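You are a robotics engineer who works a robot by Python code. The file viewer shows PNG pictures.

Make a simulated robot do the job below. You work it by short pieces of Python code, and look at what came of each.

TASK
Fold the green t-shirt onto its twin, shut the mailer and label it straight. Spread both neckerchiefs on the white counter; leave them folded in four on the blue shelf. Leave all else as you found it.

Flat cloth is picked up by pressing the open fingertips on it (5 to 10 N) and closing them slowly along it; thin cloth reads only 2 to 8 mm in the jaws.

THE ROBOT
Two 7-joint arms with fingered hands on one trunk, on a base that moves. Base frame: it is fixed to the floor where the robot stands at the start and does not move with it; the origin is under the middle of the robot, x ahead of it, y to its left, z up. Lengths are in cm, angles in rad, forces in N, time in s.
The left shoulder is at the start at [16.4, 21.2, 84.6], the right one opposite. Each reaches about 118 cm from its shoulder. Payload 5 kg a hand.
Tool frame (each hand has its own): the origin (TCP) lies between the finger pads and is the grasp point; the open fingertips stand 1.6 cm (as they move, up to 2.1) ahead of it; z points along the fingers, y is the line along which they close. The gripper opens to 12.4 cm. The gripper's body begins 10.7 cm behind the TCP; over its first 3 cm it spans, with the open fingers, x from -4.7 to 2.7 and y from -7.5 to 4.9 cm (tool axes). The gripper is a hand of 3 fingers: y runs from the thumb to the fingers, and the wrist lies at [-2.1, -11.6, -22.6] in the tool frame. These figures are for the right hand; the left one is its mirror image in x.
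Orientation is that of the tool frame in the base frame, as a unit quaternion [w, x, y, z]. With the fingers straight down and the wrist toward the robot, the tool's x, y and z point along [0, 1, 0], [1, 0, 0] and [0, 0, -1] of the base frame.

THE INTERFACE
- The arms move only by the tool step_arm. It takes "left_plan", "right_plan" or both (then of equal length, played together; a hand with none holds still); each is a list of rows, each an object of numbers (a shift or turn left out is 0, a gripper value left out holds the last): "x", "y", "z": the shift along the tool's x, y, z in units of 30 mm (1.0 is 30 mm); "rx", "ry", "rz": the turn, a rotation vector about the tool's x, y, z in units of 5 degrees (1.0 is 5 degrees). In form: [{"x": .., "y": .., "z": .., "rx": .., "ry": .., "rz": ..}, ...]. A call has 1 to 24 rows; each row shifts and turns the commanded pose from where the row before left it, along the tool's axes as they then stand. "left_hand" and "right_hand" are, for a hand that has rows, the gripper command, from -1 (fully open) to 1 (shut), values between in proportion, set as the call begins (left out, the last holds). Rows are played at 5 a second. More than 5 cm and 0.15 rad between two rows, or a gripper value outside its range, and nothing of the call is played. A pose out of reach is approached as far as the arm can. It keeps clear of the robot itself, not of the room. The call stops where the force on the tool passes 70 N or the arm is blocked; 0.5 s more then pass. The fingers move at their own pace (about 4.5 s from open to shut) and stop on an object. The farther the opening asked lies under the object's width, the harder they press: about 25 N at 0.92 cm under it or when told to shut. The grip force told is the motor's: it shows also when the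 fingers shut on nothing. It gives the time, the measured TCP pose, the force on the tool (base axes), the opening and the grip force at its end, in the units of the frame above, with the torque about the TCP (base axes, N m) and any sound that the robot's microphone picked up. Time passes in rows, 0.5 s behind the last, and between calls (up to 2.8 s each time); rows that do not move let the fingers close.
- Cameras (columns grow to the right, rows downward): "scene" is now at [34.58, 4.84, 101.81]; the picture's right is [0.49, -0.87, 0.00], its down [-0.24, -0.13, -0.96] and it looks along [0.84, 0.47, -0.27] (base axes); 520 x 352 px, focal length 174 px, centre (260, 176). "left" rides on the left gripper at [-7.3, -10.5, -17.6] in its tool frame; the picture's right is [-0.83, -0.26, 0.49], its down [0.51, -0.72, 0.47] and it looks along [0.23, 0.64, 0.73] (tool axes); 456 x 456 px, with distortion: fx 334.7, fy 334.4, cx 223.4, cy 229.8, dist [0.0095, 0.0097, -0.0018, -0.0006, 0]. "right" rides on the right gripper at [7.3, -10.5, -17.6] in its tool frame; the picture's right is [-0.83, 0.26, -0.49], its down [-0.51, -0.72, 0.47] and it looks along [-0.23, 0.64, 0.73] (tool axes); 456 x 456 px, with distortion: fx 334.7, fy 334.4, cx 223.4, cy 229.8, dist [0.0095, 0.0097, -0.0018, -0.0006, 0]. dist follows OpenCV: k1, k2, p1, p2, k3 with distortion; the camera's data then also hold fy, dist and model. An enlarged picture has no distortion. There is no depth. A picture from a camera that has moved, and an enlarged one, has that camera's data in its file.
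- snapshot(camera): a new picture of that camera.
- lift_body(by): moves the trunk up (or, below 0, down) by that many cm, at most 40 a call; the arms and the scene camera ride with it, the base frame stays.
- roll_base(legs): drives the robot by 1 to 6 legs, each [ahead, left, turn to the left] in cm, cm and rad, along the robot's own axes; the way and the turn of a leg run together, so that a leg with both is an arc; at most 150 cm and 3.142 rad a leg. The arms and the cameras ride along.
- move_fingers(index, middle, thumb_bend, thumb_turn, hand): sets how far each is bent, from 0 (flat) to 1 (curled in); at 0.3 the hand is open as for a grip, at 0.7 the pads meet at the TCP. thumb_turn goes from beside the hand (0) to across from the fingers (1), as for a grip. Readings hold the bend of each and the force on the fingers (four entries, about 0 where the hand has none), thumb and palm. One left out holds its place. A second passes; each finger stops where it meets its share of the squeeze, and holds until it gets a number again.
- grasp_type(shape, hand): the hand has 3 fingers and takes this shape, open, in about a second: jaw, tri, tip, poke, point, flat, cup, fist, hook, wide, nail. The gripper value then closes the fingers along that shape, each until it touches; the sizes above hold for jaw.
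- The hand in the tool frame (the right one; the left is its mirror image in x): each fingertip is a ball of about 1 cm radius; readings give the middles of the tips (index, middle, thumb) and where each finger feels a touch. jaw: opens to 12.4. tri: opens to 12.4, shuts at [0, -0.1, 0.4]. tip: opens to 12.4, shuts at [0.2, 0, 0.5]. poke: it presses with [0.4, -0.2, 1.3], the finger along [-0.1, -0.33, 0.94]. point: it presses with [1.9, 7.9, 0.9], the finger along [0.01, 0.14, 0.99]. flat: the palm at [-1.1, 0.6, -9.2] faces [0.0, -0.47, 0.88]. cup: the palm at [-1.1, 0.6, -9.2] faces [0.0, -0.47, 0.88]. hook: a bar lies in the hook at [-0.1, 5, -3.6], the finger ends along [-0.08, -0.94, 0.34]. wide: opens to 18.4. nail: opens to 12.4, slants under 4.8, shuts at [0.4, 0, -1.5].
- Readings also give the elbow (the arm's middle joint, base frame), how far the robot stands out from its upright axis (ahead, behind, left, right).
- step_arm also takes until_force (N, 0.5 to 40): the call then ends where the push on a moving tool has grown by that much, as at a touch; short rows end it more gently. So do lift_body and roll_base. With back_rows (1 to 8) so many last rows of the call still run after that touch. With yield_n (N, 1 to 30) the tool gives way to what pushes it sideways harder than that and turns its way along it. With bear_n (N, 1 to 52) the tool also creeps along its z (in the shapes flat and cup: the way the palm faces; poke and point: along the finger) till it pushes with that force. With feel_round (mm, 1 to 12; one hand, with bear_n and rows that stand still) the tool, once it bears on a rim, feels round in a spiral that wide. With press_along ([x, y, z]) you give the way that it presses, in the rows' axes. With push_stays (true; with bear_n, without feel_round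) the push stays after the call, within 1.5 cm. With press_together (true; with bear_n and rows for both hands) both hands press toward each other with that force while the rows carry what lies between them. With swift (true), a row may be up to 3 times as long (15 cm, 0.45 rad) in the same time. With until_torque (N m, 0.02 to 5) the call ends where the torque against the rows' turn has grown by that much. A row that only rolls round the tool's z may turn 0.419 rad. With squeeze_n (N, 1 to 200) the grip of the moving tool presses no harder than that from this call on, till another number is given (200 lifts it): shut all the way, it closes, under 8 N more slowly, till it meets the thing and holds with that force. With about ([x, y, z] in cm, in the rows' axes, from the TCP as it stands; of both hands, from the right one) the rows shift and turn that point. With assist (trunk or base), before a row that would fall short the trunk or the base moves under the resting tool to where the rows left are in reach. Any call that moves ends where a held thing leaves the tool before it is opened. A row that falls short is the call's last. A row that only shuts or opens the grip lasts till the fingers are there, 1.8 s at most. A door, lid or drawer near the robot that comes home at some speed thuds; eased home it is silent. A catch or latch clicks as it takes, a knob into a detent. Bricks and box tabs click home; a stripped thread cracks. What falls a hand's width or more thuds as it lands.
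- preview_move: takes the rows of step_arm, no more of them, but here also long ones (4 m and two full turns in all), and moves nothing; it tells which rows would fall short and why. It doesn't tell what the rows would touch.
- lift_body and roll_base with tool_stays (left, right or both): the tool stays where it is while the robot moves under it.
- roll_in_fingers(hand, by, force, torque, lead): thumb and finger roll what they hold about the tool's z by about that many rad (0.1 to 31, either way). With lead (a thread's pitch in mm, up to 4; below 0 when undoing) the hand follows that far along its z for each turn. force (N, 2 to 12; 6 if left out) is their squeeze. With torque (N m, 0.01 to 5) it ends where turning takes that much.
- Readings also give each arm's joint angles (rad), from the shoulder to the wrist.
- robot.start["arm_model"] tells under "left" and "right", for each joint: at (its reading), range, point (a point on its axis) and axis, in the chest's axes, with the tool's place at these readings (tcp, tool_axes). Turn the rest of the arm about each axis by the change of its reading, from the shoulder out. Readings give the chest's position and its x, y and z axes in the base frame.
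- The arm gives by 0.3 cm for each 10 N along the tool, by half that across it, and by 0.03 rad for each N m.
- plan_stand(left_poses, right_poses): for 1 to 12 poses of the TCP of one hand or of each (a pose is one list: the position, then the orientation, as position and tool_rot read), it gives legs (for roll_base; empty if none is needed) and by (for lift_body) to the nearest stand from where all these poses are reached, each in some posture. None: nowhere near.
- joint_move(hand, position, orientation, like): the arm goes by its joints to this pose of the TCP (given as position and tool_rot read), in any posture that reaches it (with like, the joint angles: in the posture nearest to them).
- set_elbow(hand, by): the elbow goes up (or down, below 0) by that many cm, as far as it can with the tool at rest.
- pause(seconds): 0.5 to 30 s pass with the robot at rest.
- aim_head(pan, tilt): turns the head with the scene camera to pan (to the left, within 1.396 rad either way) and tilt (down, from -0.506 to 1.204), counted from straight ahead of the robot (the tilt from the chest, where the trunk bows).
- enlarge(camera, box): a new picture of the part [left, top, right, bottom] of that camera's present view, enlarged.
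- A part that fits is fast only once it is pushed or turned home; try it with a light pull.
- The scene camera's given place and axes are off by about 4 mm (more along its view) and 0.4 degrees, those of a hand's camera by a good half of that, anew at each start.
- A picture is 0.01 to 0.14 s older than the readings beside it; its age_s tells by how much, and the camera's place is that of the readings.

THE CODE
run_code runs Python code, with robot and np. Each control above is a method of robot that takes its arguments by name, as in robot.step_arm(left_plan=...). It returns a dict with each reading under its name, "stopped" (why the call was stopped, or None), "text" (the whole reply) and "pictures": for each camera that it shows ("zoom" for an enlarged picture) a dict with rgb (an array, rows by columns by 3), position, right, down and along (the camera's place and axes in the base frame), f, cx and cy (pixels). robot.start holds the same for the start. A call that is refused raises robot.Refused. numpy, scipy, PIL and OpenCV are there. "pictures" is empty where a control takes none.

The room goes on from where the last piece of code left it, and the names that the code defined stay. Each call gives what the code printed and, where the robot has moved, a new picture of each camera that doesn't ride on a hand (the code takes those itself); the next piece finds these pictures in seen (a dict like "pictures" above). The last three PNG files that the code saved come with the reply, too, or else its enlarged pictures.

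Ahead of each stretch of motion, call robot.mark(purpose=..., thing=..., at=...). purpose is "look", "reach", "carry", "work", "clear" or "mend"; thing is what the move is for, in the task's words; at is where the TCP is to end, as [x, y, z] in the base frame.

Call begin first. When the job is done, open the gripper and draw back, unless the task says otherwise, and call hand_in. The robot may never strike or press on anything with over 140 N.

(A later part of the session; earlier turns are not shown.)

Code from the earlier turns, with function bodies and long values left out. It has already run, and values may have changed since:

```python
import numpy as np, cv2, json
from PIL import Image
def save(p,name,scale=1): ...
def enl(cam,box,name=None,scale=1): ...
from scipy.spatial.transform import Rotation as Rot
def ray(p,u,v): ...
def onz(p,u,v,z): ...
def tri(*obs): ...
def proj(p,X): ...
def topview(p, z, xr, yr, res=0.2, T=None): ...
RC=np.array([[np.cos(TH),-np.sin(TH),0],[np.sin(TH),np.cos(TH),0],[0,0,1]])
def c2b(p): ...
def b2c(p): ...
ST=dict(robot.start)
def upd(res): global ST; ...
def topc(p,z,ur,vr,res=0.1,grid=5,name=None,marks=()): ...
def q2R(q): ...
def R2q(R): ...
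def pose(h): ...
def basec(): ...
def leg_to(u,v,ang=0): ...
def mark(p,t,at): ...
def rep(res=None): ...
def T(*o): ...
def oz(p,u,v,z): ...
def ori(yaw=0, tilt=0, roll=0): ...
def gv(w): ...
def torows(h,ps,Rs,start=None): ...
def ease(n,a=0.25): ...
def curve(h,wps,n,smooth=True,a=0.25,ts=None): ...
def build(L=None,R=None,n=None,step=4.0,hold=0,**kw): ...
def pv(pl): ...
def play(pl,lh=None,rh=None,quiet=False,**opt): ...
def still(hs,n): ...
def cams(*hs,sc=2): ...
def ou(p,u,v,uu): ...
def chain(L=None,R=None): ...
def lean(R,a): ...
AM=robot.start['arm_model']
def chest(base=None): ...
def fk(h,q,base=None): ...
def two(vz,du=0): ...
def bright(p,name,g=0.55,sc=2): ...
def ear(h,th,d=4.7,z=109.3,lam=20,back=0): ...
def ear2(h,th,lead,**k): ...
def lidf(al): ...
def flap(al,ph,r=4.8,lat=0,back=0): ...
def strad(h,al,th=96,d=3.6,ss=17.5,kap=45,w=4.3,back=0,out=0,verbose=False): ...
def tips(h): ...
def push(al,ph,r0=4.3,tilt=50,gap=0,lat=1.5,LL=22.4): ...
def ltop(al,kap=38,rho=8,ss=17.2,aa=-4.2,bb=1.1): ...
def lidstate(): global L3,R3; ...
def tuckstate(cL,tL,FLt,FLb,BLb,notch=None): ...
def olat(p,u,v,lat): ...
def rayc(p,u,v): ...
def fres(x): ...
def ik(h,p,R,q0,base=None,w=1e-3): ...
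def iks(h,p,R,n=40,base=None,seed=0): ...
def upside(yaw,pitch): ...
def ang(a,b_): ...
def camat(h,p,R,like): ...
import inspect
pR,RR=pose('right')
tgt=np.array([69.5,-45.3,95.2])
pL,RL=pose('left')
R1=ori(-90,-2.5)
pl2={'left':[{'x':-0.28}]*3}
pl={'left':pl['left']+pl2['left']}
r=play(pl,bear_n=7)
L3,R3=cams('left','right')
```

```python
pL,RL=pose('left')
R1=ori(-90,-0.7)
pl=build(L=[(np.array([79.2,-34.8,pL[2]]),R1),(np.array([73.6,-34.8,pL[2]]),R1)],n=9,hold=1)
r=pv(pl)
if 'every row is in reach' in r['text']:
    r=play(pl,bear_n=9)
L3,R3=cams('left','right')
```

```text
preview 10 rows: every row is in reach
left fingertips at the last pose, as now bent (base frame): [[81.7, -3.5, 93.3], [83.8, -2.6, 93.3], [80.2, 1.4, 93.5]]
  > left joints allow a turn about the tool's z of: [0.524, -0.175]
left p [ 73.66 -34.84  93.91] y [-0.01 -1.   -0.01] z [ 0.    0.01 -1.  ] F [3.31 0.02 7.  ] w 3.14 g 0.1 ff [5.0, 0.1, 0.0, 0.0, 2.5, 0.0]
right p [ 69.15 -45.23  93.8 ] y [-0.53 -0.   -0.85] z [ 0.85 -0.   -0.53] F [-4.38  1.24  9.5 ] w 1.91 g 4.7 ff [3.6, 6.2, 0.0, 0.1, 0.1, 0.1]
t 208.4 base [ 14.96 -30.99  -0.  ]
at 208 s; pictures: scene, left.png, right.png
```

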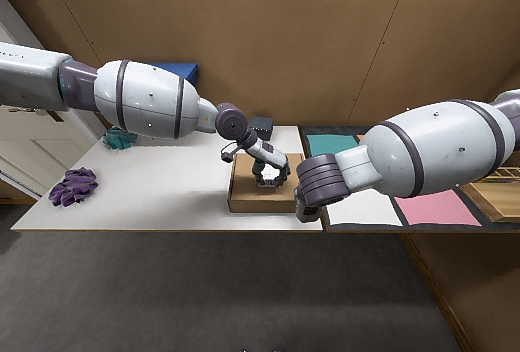

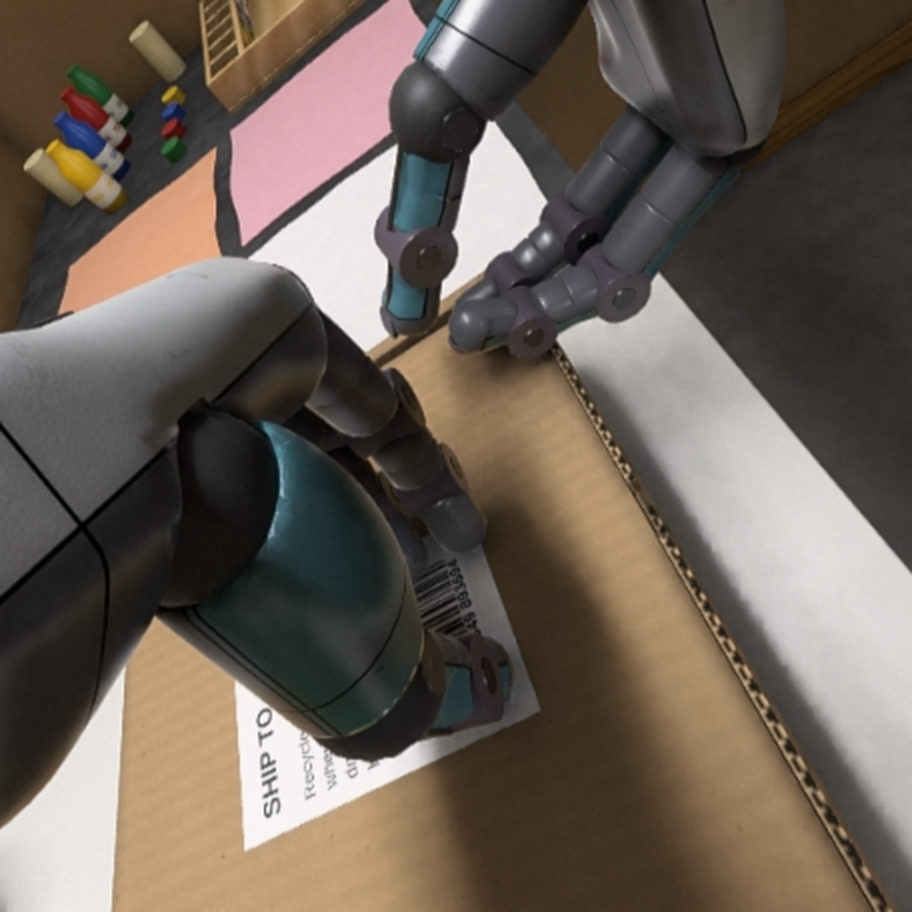

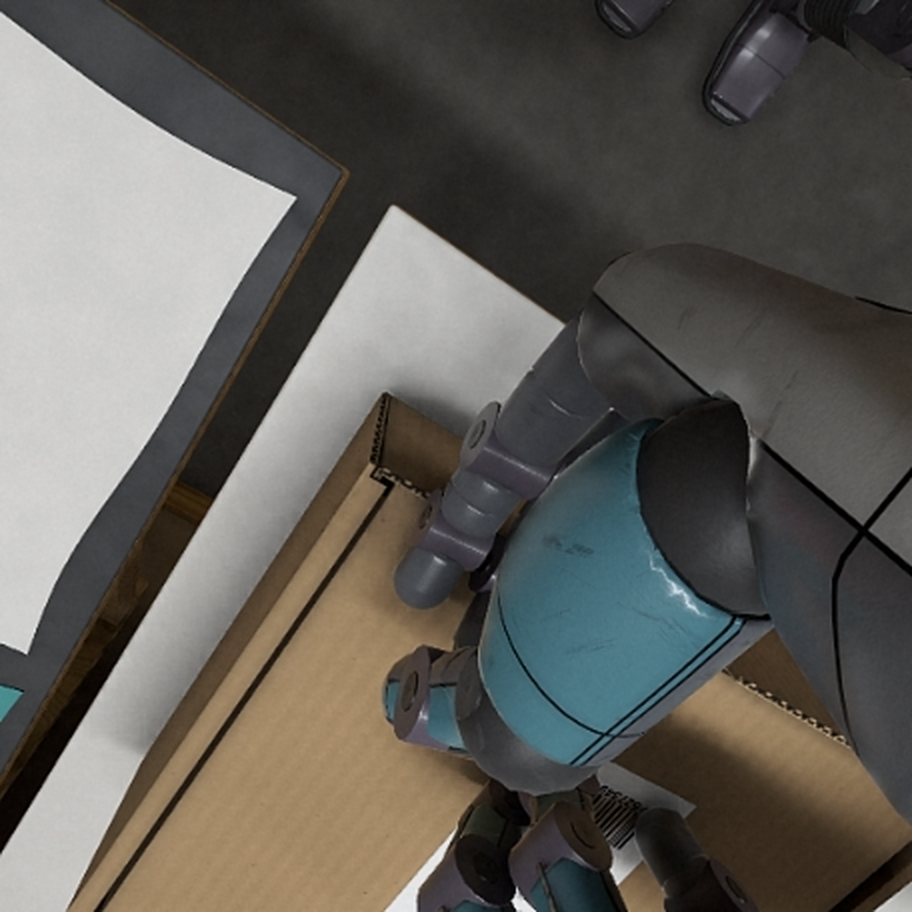

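```python
pL,RL=pose('left')
R1=ori(-90,-0.5)
mark('work','label (smooth it down)',[82.6,-33.5,94.0])
pl=build(L=[(np.array([74.2,-33.6,pL[2]]),R1),(np.array([77,-33.5,pL[2]]),R1),(np.array([82.7,-33.5,pL[2]]),R1)],n=13,hold=1)
r=pv(pl)
if 'every row is in reach' in r['text']:
    r=play(pl,bear_n=9,lh=gv(1.3))
L3,R3=cams('left','right')
```

```text
preview 14 rows: every row is in reach
left fingertips at the last pose, as now bent (base frame): [[89.3, 1.4, 92.9], [91.4, 2.4, 92.9], [88.0, 6.4, 93.2]]
  > left joints allow a turn about the tool's z of: [0.175, -0.175]
left p [ 82.54 -33.48  94.11] y [ 0.   -1.   -0.01] z [-0.01  0.01 -1.  ] F [-3.26 -0.15  8.8 ] w 1.3 g 0.8 ff [1.0, 1.9, 0.1, 0.1, 5.9, 0.0]
right p [ 69.25 -45.27  93.61] y [-0.53 -0.   -0.85] z [ 0.85 -0.   -0.53] F [-1.06  1.04  9.3 ] w 1.65 g 4.7 ff [4.6, 4.6, 0.1, 0.0, 0.1, 0.0]
t 211.4 base [ 14.96 -30.99  -0.  ]
at 211 s; pictures: scene, left.png, right.png
```

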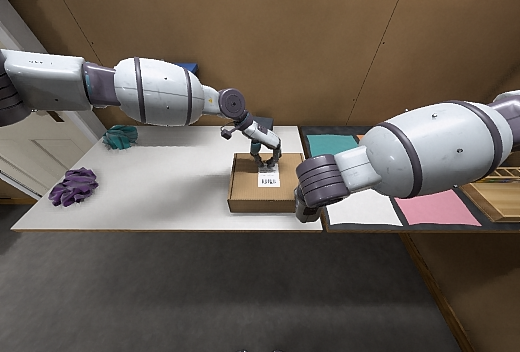

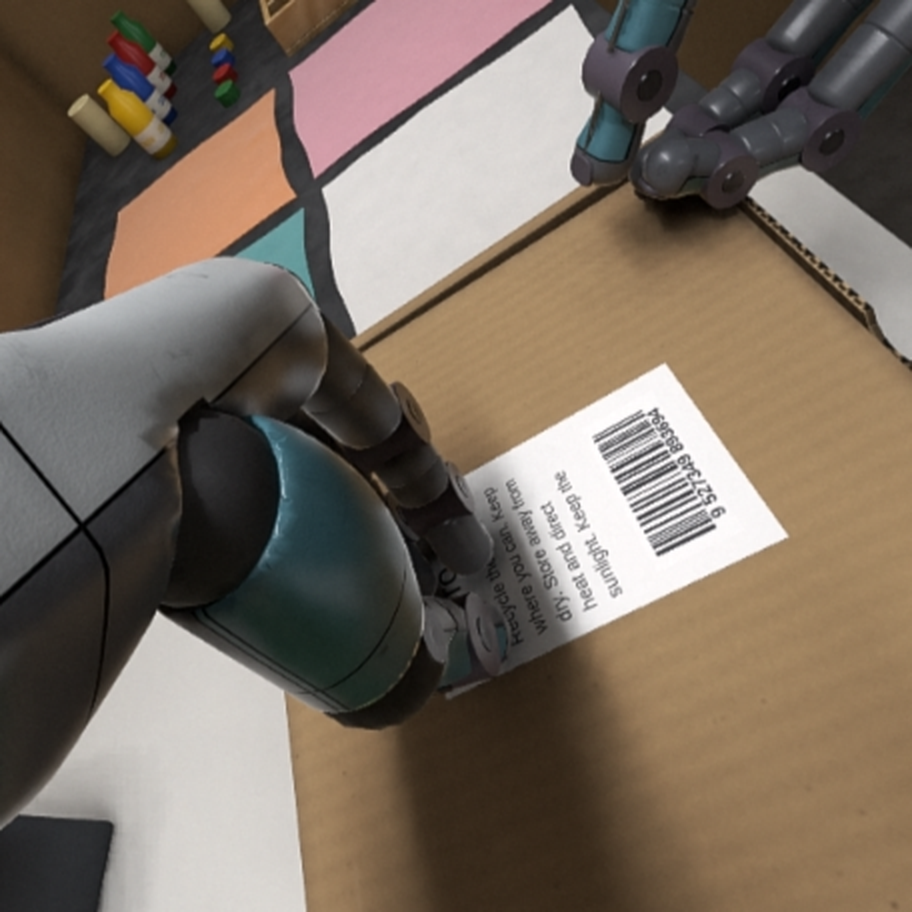

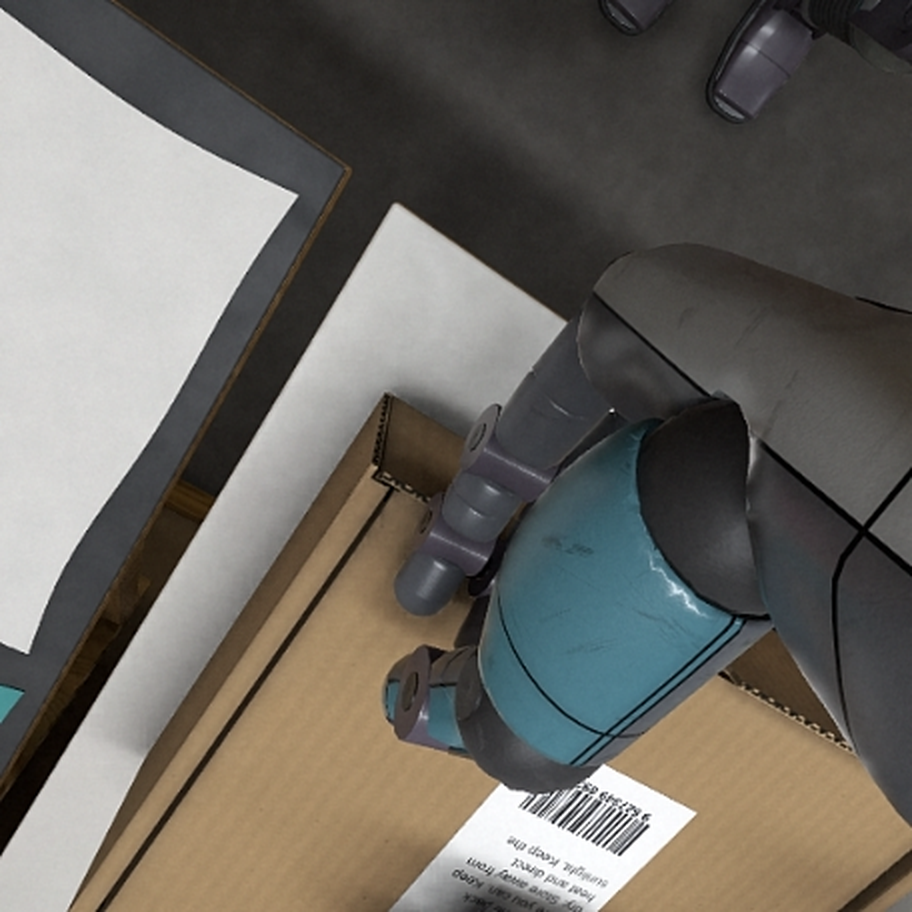

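```python
pL,RL=pose('left'); pR,RR=pose('right')
ax=np.array([0,0.6,0.8])
def rr(a): return RR@Rot.from_rotvec(ax*a).as_matrix()
wR=[(pR+np.array([0,-0.5,3.0]),RR),(np.array([70.5,-48,100]),rr(0.6)),(np.array([72,-50,103]),rr(1.5)),(np.array([73,-51,104]),rr(2.4)),(np.array([73,-51,104]),ori(0,-3))]
wL=[(pL+np.array([0,0,3.0]),RL),(np.array([82,-28,103]),RL),(np.array([80,-22,106]),RL)]
plR=build(R=wR,step=4)
print(len(plR['right']))
pv(plR)
plL=build(L=wL,step=2.5); pv(plL)
print(ST['left_joint angles'],ST['right_joint angles'])
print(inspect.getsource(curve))
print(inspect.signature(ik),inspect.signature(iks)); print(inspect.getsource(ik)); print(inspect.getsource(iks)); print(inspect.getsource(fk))
```

```text
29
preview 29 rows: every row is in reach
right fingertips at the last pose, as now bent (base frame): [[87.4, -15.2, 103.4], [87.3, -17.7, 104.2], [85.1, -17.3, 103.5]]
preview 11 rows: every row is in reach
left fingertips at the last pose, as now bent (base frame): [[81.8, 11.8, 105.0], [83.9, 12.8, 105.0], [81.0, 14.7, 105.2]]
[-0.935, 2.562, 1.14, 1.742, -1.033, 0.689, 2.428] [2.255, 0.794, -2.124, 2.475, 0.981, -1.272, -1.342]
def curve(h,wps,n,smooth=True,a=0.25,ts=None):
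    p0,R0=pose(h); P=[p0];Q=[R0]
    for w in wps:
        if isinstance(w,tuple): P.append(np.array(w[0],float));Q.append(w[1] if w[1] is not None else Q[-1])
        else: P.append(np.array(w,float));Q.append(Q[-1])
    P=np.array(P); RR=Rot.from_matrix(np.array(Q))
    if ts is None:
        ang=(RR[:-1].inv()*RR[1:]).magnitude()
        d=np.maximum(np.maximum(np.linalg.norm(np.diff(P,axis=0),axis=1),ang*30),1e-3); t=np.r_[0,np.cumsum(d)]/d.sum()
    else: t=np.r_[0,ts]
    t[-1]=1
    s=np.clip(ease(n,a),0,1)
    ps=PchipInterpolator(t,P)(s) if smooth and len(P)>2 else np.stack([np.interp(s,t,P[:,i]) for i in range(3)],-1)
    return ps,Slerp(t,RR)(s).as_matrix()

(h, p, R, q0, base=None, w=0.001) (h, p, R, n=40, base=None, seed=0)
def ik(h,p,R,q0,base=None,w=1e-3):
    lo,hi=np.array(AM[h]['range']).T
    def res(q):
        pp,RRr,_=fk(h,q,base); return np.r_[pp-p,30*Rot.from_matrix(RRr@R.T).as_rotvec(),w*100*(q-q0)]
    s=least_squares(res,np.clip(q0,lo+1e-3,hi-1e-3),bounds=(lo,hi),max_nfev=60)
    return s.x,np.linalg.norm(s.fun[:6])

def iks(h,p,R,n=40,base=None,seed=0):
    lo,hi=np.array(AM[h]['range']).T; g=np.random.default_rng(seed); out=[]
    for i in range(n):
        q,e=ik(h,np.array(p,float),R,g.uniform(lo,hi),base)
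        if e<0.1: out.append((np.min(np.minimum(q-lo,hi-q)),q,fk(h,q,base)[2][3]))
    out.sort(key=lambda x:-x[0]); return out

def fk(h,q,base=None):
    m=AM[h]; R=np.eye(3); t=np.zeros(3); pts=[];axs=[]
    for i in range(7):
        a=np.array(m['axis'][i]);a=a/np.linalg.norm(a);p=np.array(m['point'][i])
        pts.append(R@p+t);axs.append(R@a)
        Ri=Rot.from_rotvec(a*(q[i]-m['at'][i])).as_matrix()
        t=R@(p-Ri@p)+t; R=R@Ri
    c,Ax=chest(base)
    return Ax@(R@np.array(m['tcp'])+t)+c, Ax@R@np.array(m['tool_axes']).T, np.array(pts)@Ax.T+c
at 211 s; pictures: scene
```

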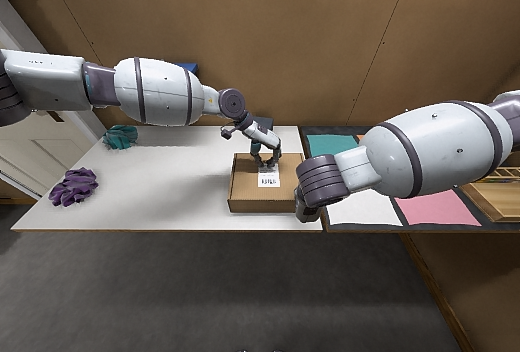

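```python
pl=build(L=wL,R=wR,step=4)
n=len(pl['right']); print(n)
pl['left']=build(L=wL,n=n,ts=[0.2,0.6,1.0])['left']
r=pv(pl)
if 'every row is in reach' in r['text']:
    mark('clear','mailer',[80,-22,106])
    r=play({h:v[:9] for h,v in pl.items()},quiet=True)
    if not r['stopped']:
        r=play({h:v[9:] for h,v in pl.items()},lh=gv(5.5),rh=gv(5.5),squeeze_n=200)
print(ST['left_joint angles'],ST['right_joint angles'])
L3,R3=cams('left','right')
```

```text
29
preview 29 rows: every row is in reach
left fingertips at the last pose, as now bent (base frame): [[81.8, 11.7, 105.0], [83.9, 12.8, 105.0], [81.0, 14.7, 105.2]]
right fingertips at the last pose, as now bent (base frame): [[87.4, -15.2, 103.4], [87.3, -17.7, 104.2], [85.1, -17.3, 103.5]]
STOPPED: stopped in row 5 (left hand): the held thing left the tool; the commanded pose is now the measured one
  > left joints allow a turn about the tool's z of: [0.175, -0.175]
  > right joints allow a turn about the tool's z of: [0.175, -1.92]
  > stopped in row 5 (left hand): the held thing left the tool; the commanded pose is now the measured one
left p [ 82.71 -33.44  94.79] y [ 0.   -1.   -0.01] z [-0.01  0.01 -1.  ] F [ 0.25  0.55 -0.5 ] w 1.12 g 0.2 ff [0.1, 0.0, 0.1, 0.0, 0.1, 0.0]
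right p [ 69.65 -46.5   97.72] y [-0.52  0.13 -0.84] z [ 0.84 -0.1  -0.53] F [ 0.27 -0.13  0.6 ] w 1.89 g 0.1 ff [0.0, 0.0, 0.1, 0.1, 0.0, 0.1]
t 212.6 base [ 14.96 -30.99  -0.  ]
[-0.923, 2.56, 1.14, 1.745, -1.026, 0.693, 2.426] [2.306, 0.84, -2.046, 2.485, 1.096, -1.302, -1.25]
at 213 s; pictures: scene, left.png, right.png
```

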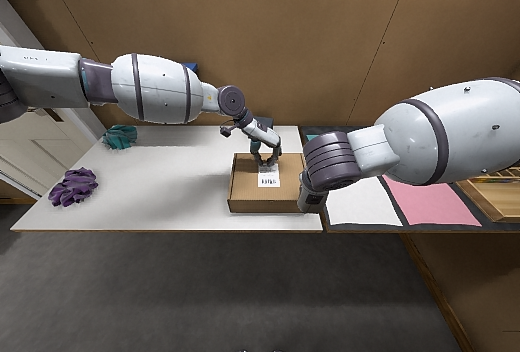

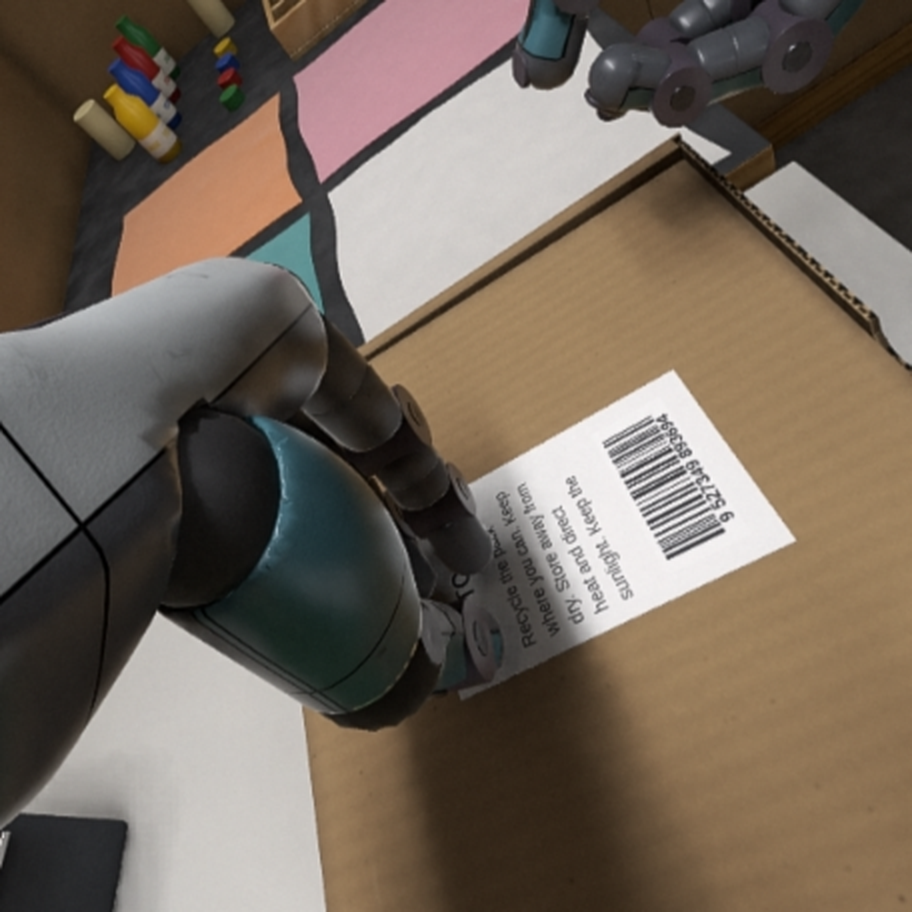

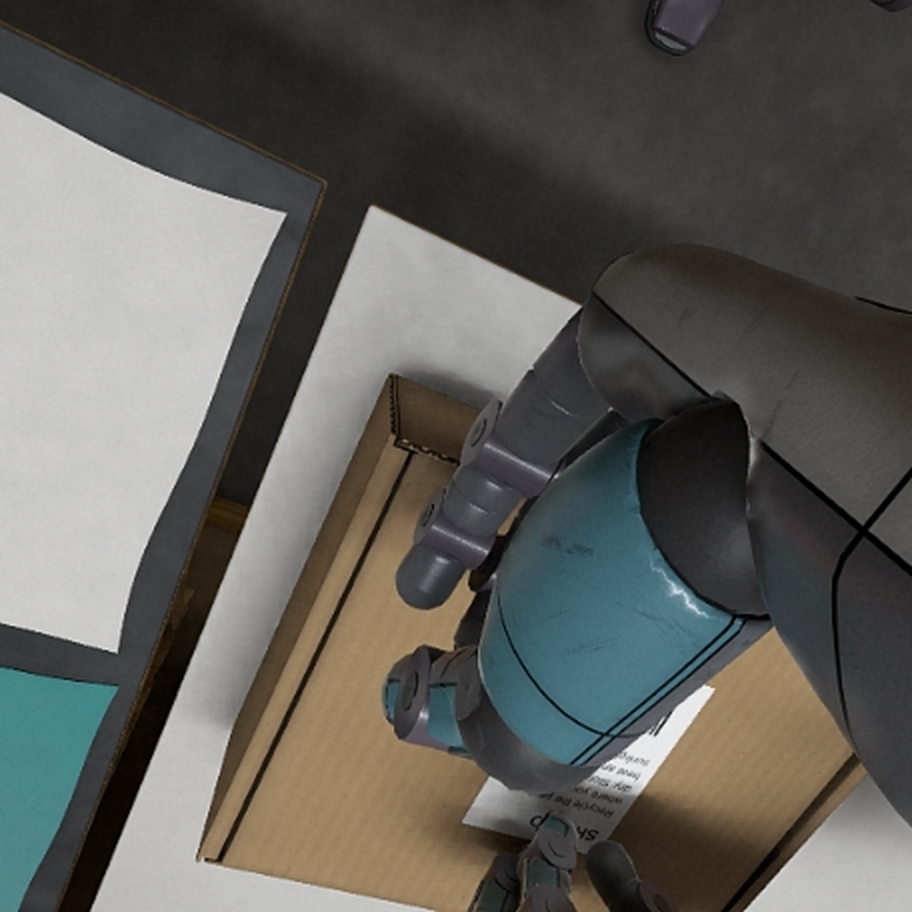

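```python
wL2=[(np.array([82.5,-32.5,98.5]),RL),(np.array([82,-28,103]),RL),(np.array([80,-22,106]),RL)]
wR2=wR[1:]
pl=build(L=wL2,R=wR2,step=4); n=len(pl['right'])
pl['left']=build(L=wL2,n=n,ts=[0.2,0.6,1.0])['left']
r=pv(pl)
if 'every row is in reach' in r['text']:
    r=play(pl,lh=gv(5.5),rh=gv(5.5),squeeze_n=200)
print(ST['left_joint angles'],ST['right_joint angles'])
L3,R3=cams('left','right')
```

```text
preview 26 rows: every row is in reach
left fingertips at the last pose, as now bent (base frame): [[81.7, 11.7, 105.5], [83.9, 12.6, 105.4], [81.2, 14.8, 105.7]]
right fingertips at the last pose, as now bent (base frame): [[87.6, -15.1, 103.7], [87.4, -17.5, 104.5], [84.9, -17.2, 103.9]]
  > left joints allow a turn about the tool's z of: [1.222, -0.524]
  > right joints allow a turn about the tool's z of: [1.745, -4.189]
left p [ 80.   -21.96 105.99] y [-0.   -1.   -0.01] z [-0.01  0.01 -1.  ] F [ 0.35  0.28 -0.4 ] w 5.29 g 0.1 ff [0.1, 0.1, 0.0, 0.0, 0.1, 0.0]
right p [ 73.02 -50.99 104.02] y [ 1.    0.   -0.05] z [-0.05 -0.   -1.  ] F [ 0.33 -0.48 -0.4 ] w 5.29 g 0.0 ff [0.1, 0.0, 0.0, 0.0, 0.0, 0.0]
t 218.8 base [ 14.96 -30.99  -0.  ]
[-0.764, 2.307, 1.176, 1.871, -0.929, 0.892, 2.349] [2.183, 1.127, -1.705, 2.386, 1.051, -1.36, 1.325]
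at 219 s; pictures: scene, left.png, right.png
```

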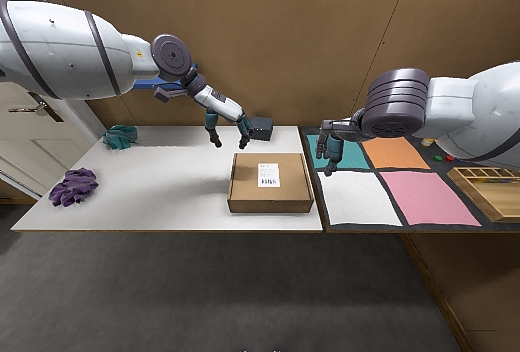

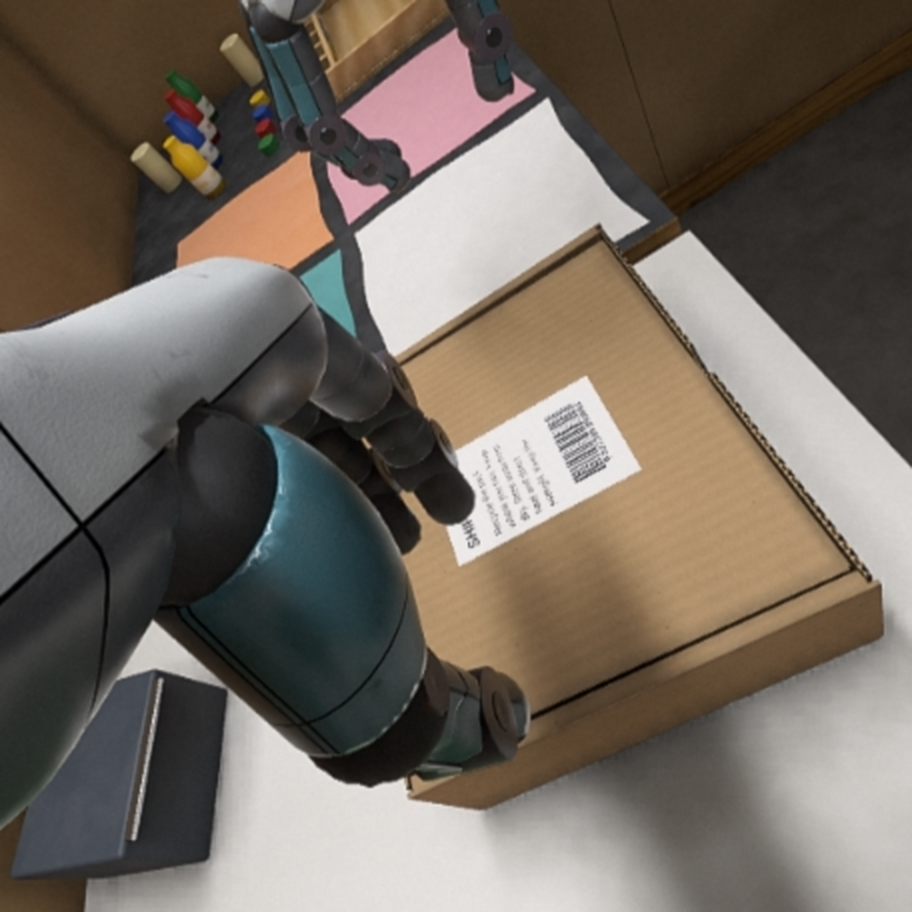

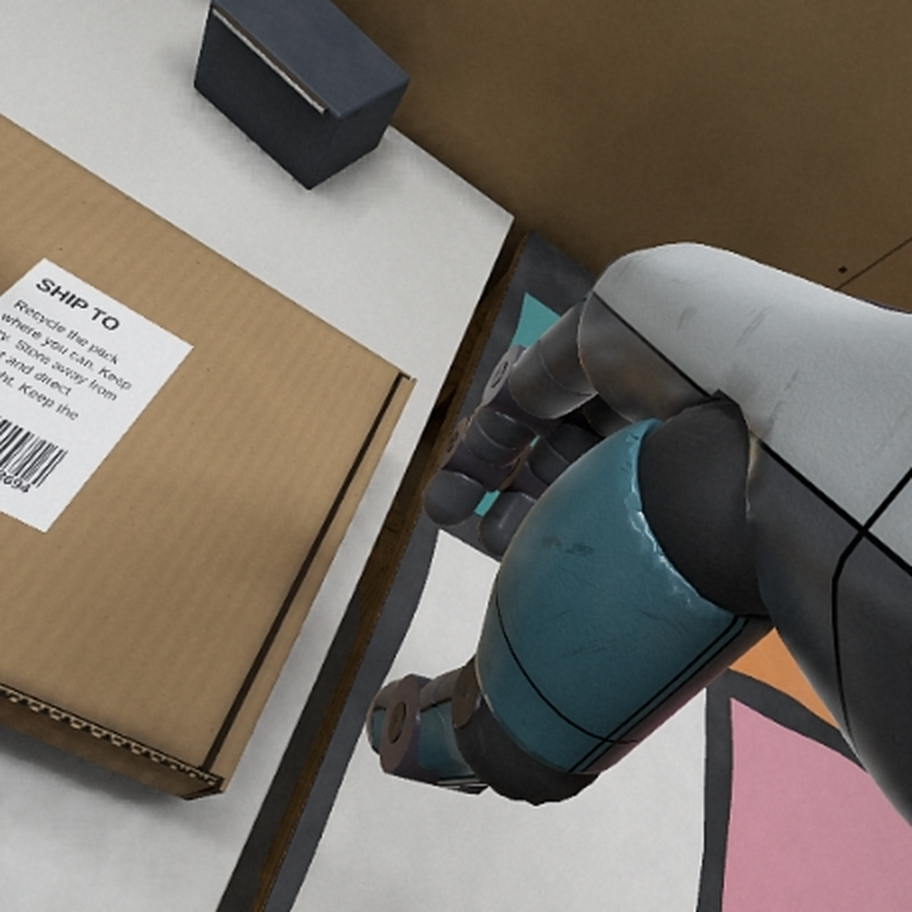

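```python
z1=enl('scene',[220,140,320,220],'a.png'); z2=enl('scene',[38,155,108,220],'b.png'); z3=enl('scene',[90,110,150,165],'c.png')
qL=np.array(ST['left_joint angles'])
for tgt,Rt in (((72,7,106),ori(0,0)),((72,10,104),ori(-20,0))):
    s=iks('left',tgt,Rt,n=30)
    print(tgt)
    for m,q,e in s[:14]: print(round(m,2),np.round(q,2),np.round(e,0))
print(np.round(AM['left']['range'],2).tolist())
```

```text
(72, 7, 106)
0.18 [ 1.38  1.54 -0.84  2.33 -2.    1.2  -2.28] [ 27.  38. 125.]
0.18 [-0.12  1.61  0.63  2.33 -1.99  1.15 -2.25] [ 27.  38. 127.]
0.18 [ 1.2   1.53 -0.65  2.33 -2.    1.21 -2.28] [ 27.  38. 124.]
0.18 [ 2.09  1.55 -1.56  2.33 -1.99  1.18 -2.27] [ 27.  38. 126.]
0.18 [-0.66  1.6   1.18  2.33 -1.99  1.17 -2.26] [ 27.  38. 126.]
0.18 [ 0.74  0.9   0.14  2.33  0.92 -1.8   0.52] [34. 28. 98.]
0.18 [ 0.72  1.    0.11  2.33  0.97 -1.72  0.58] [ 32.  31. 102.]
0.18 [-0.91  1.6   1.44  2.33  1.15 -1.18  0.88] [ 27.  38. 126.]
0.18 [-0.06  1.62  0.58  2.33  1.15 -1.15  0.89] [ 27.  38. 128.]
0.18 [ 0.3   2.3  -0.16  2.33  1.1  -0.47  1.32] [ 30.  26. 156.]
0.18 [ 0.3   2.32 -0.17  2.33  1.08 -0.45  1.35] [ 30.  26. 157.]
0.18 [ 0.37  1.86  0.01  2.33  1.18 -0.9   1.01] [ 27.  36. 139.]
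0.0 [ 2.97 -0.23  2.45  2.33 -1.18 -0.79 -2.13] [ 52. -19. 162.]
0.0 [ 2.97 -0.23  2.45  2.33 -1.18 -0.79 -2.13] [ 52. -19. 162.]
(72, 10, 104)
0.29 [ 0.27  1.4   0.31  2.22  1.34 -1.15  0.27] [ 24.  38. 118.]
0.29 [ 0.7   1.74 -0.32  2.22  1.45 -0.8   0.35] [ 24.  38. 133.]
0.29 [ 1.9   1.62 -1.43  2.22  1.4  -0.96  0.32] [ 24.  38. 126.]
0.28 [-0.88  1.52  1.36  2.22  1.4  -0.98  0.31] [ 24.  38. 125.]
0.25 [ 0.67  0.81  0.3   2.22  1.09 -1.76  0.05] [32. 26. 95.]
0.22 [ 0.68  0.78  0.31  2.22  1.08 -1.79  0.04] [33. 25. 94.]
0.17 [ 2.01  1.62 -1.53  2.22 -1.74  0.97 -2.83] [ 24.  38. 126.]
0.17 [-0.71  1.52  1.2   2.22 -1.75  0.99 -2.83] [ 24.  38. 125.]
0.14 [ 2.83 -0.16  2.32  2.22 -1.37 -1.07 -2.32] [ 57. -15. 158.]
0.11 [ 0.23  2.46 -0.34  2.22  0.17  0.04  1.95] [ 33.  21. 160.]
0.1 [ 0.22  2.46 -0.34  2.22  0.33  0.04  1.8 ] [ 34.  21. 160.]
0.09 [ 0.22  2.47 -0.35  2.22  0.57  0.05  1.56] [ 34.  21. 161.]
0.08 [ 0.46  1.22  0.24  2.22 -1.86  1.34 -2.92] [ 26.  35. 110.]
0.07 [ 0.47  1.2   0.24  2.22 -1.87  1.36 -2.93] [ 26.  35. 109.]
[[-1.15, 2.97], [-0.4, 2.57], [-2.57, 2.57], [0.03, 2.51], [-2.86, 2.86], [-2.01, 2.01], [-3.0, 3.0]]
at 219 s; pictures: a.png, b.png, c.png
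```

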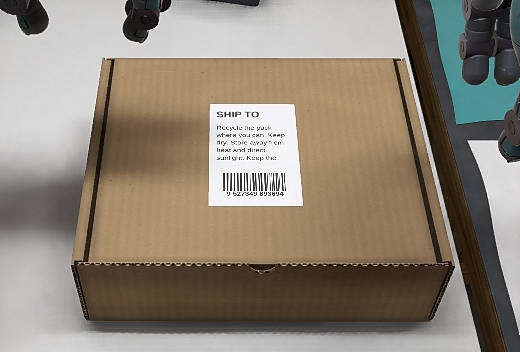

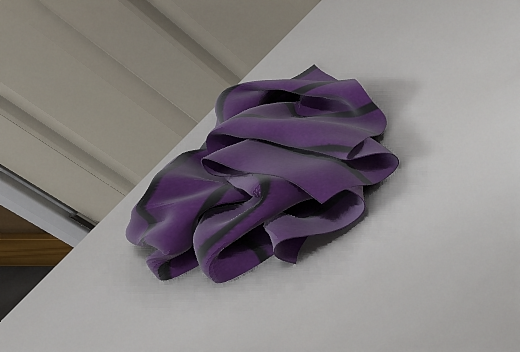

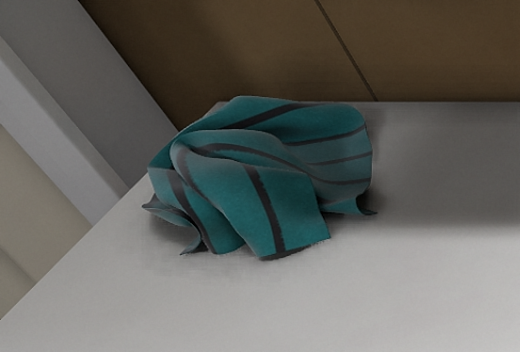

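```python
save(robot.start['pictures']['scene'],'a.png',2)
print([k for k in ST.keys()])
print({k:ST[k] for k in ST if 'stand' in k or 'elbow' in k})
```

```text
['stopped', 'text', 'time', 'left_position', 'left_tool_rot', 'left_contact_force', 'left_wrist_torque', 'left_width', 'left_grip_force', 'left_shape', 'left_bend', 'left_finger forces', 'left_fingertips', 'left_joint angles', 'left_elbow', 'right_position', 'right_tool_rot', 'right_contact_force', 'right_wrist_torque', 'right_width', 'right_grip_force', 'right_shape', 'right_bend', 'right_finger forces', 'right_fingertips', 'right_joint angles', 'right_elbow', 'trunk travel left (down, up)', 'robot x, y, heading', 'stands out', 'chest position', 'chest axes', 'head pan, tilt', 'pictures', 'arm_model', "left joints allow a turn about the tool's z of", "right joints allow a turn about the tool's z of", 'left_mean force', 'right_mean force', 'right_touch', 'left hand out of reach, approached as far as the arm can', 'right hand out of reach, approached as far as the arm can', 'left_touch', 'stopped in row 9 (left hand)', 'right_still pressing with', 'stopped in row 5 (left hand)']
{'left_elbow': [40.22, 44.21, 136.18], 'right_elbow': [80.3, -66.39, 128.79], 'stands out': [74.0, 26.0, 64.0, 70.0]}
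at 219 s; pictures: a.png
```

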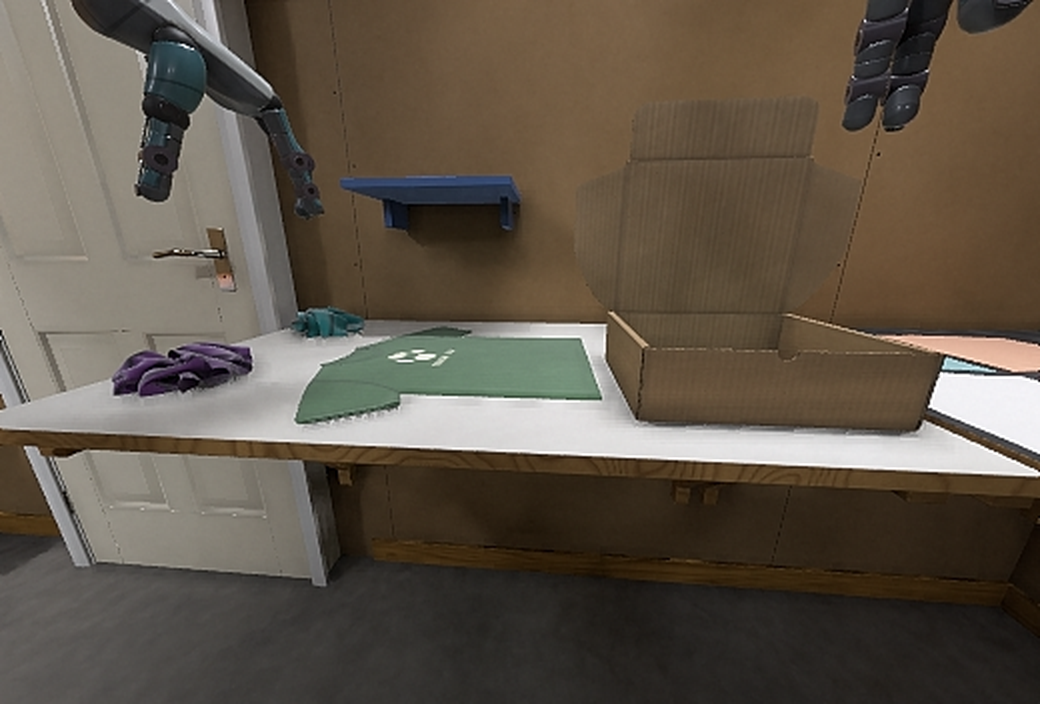

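```python
tg=np.array([75,6,105.]);Rt=ori(-15,0)
q,e=ik('left',tg,Rt,np.array([1.7,1.35,-1.1,2.2,1.3,-1.2,0.4])); print(np.round(q,2),e,np.round(fk('left',q)[2][3]))
qL=np.array(ST['left_joint angles'])
for s in np.linspace(0,1,9):
    p,Rr,pts=fk('left',qL+(q-qL)*s); print(np.round(p),np.round(Rr[:,2],2),np.round(pts[3]))
```

```text
[ 1.65  1.49 -1.13  2.22  1.28 -1.07  0.54] 0.00014449189796575588 [ 29.  38. 124.]
[ 80. -22. 106.] [-0.01  0.01 -1.  ] [ 55.  23. 136.]
[ 83. -17. 113.] [ 0.16 -0.16 -0.97] [ 48.  27. 142.]
[ 86. -10. 120.] [ 0.39 -0.26 -0.88] [ 39.  30. 145.]
[ 88.  -1. 126.] [ 0.61 -0.24 -0.75] [ 32.  33. 144.]
[ 89.   9. 128.] [ 0.73 -0.12 -0.68] [ 26.  35. 141.]
[ 87.  16. 125.] [ 0.7   0.   -0.71] [ 23.  37. 136.]
[ 85.  18. 118.] [ 0.55  0.03 -0.83] [ 22.  38. 131.]
[ 81.  13. 110.] [ 0.31 -0.   -0.95] [ 25.  38. 126.]
[ 75.   6. 105.] [-0.  0. -1.] [ 29.  38. 124.]
at 219 s; pictures: none, as the robot has not moved
```

```python
mark('reach','purple neckerchief',[72,55,105])
try:
    r=upd(robot.joint_move(hand='left',position=c2b(tg).tolist(),orientation=list(map(float,R2q(RC@Rt))),like=q.tolist())); rep(r)
    print(ST['left_joint angles'])
    if not r['stopped']:
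        r=upd(robot.roll_base(legs=[leg_to(12.5,18)])); rep(r)
except robot.Refused as e: print('refused',e)
L3,R3=cams('left','right')
```

```text
left p [ 75.     5.97 104.97] y [ 0.97 -0.26  0.  ] z [ 0. -0. -1.] F [0.59 2.48 0.  ] w 5.31 g 0.0 ff [0.1, 0.0, 0.0, 0.0, 0.0, 0.0]
right p [ 73.03 -50.96 104.02] y [ 1.   -0.   -0.05] z [-0.05 -0.   -1.  ] F [-0.07 -0.63 -0.2 ] w 5.29 g 0.0 ff [0.1, 0.0, 0.0, 0.0, 0.0, 0.0]
t 227.1 base [ 14.96 -30.99  -0.  ]
[1.559, 1.492, -1.031, 2.225, 1.278, -1.077, 0.532]
left p [ 72.36  55.12 104.92] y [ 0.97 -0.26  0.  ] z [ 0. -0. -1.] F [1.25 2.73 0.  ] w 5.31 g 0.0 ff [0.0, 0.0, 0.0, 0.0, 0.0, 0.0]
right p [ 70.66  -1.85 104.01] y [ 1.    0.   -0.05] z [-0.05 -0.   -1.  ] F [ 0.02 -0.67  0.1 ] w 5.29 g 0.1 ff [0.1, 0.0, 0.0, 0.0, 0.1, 0.0]
t 231.7 base [12.72 17.9   0.  ]
at 232 s; pictures: scene, left.png, right.png
```

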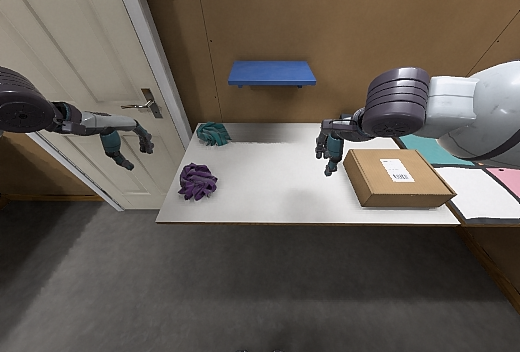

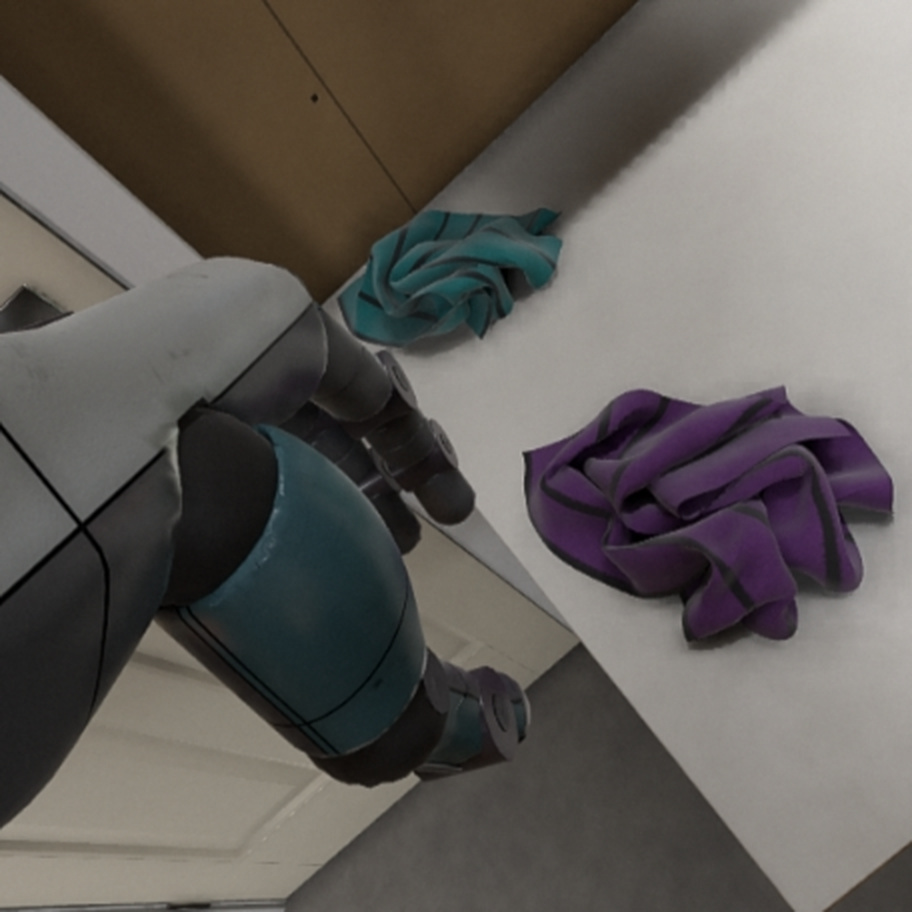

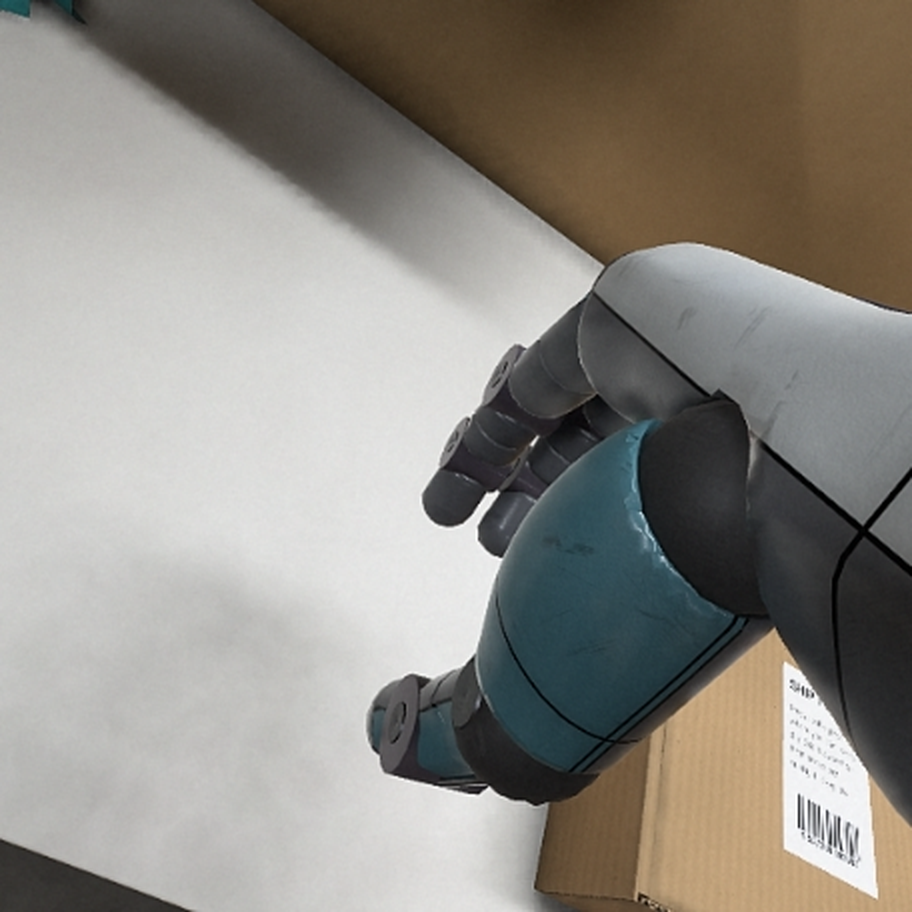

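```python
def gam(p,name,sc=2,g=0.6):
    im=(255*(p['rgb']/255.)**g).astype(np.uint8)
    Image.fromarray(im).resize((int(im.shape[1]*sc),int(im.shape[0]*sc)),Image.LANCZOS).save(name)
PS=enl('scene',[166,158,232,204]); gam(PS,'a.png',2.2)
PL=enl('left',[252,155,455,358]); gam(PL,'b.png',2.2)
gam(z2,'c.png',2.2)
print(PS['rgb'].shape,PL['rgb'].shape)
```

```text
(352, 520, 3) (456, 456, 3)
at 232 s; pictures: a.png, b.png, c.png
```

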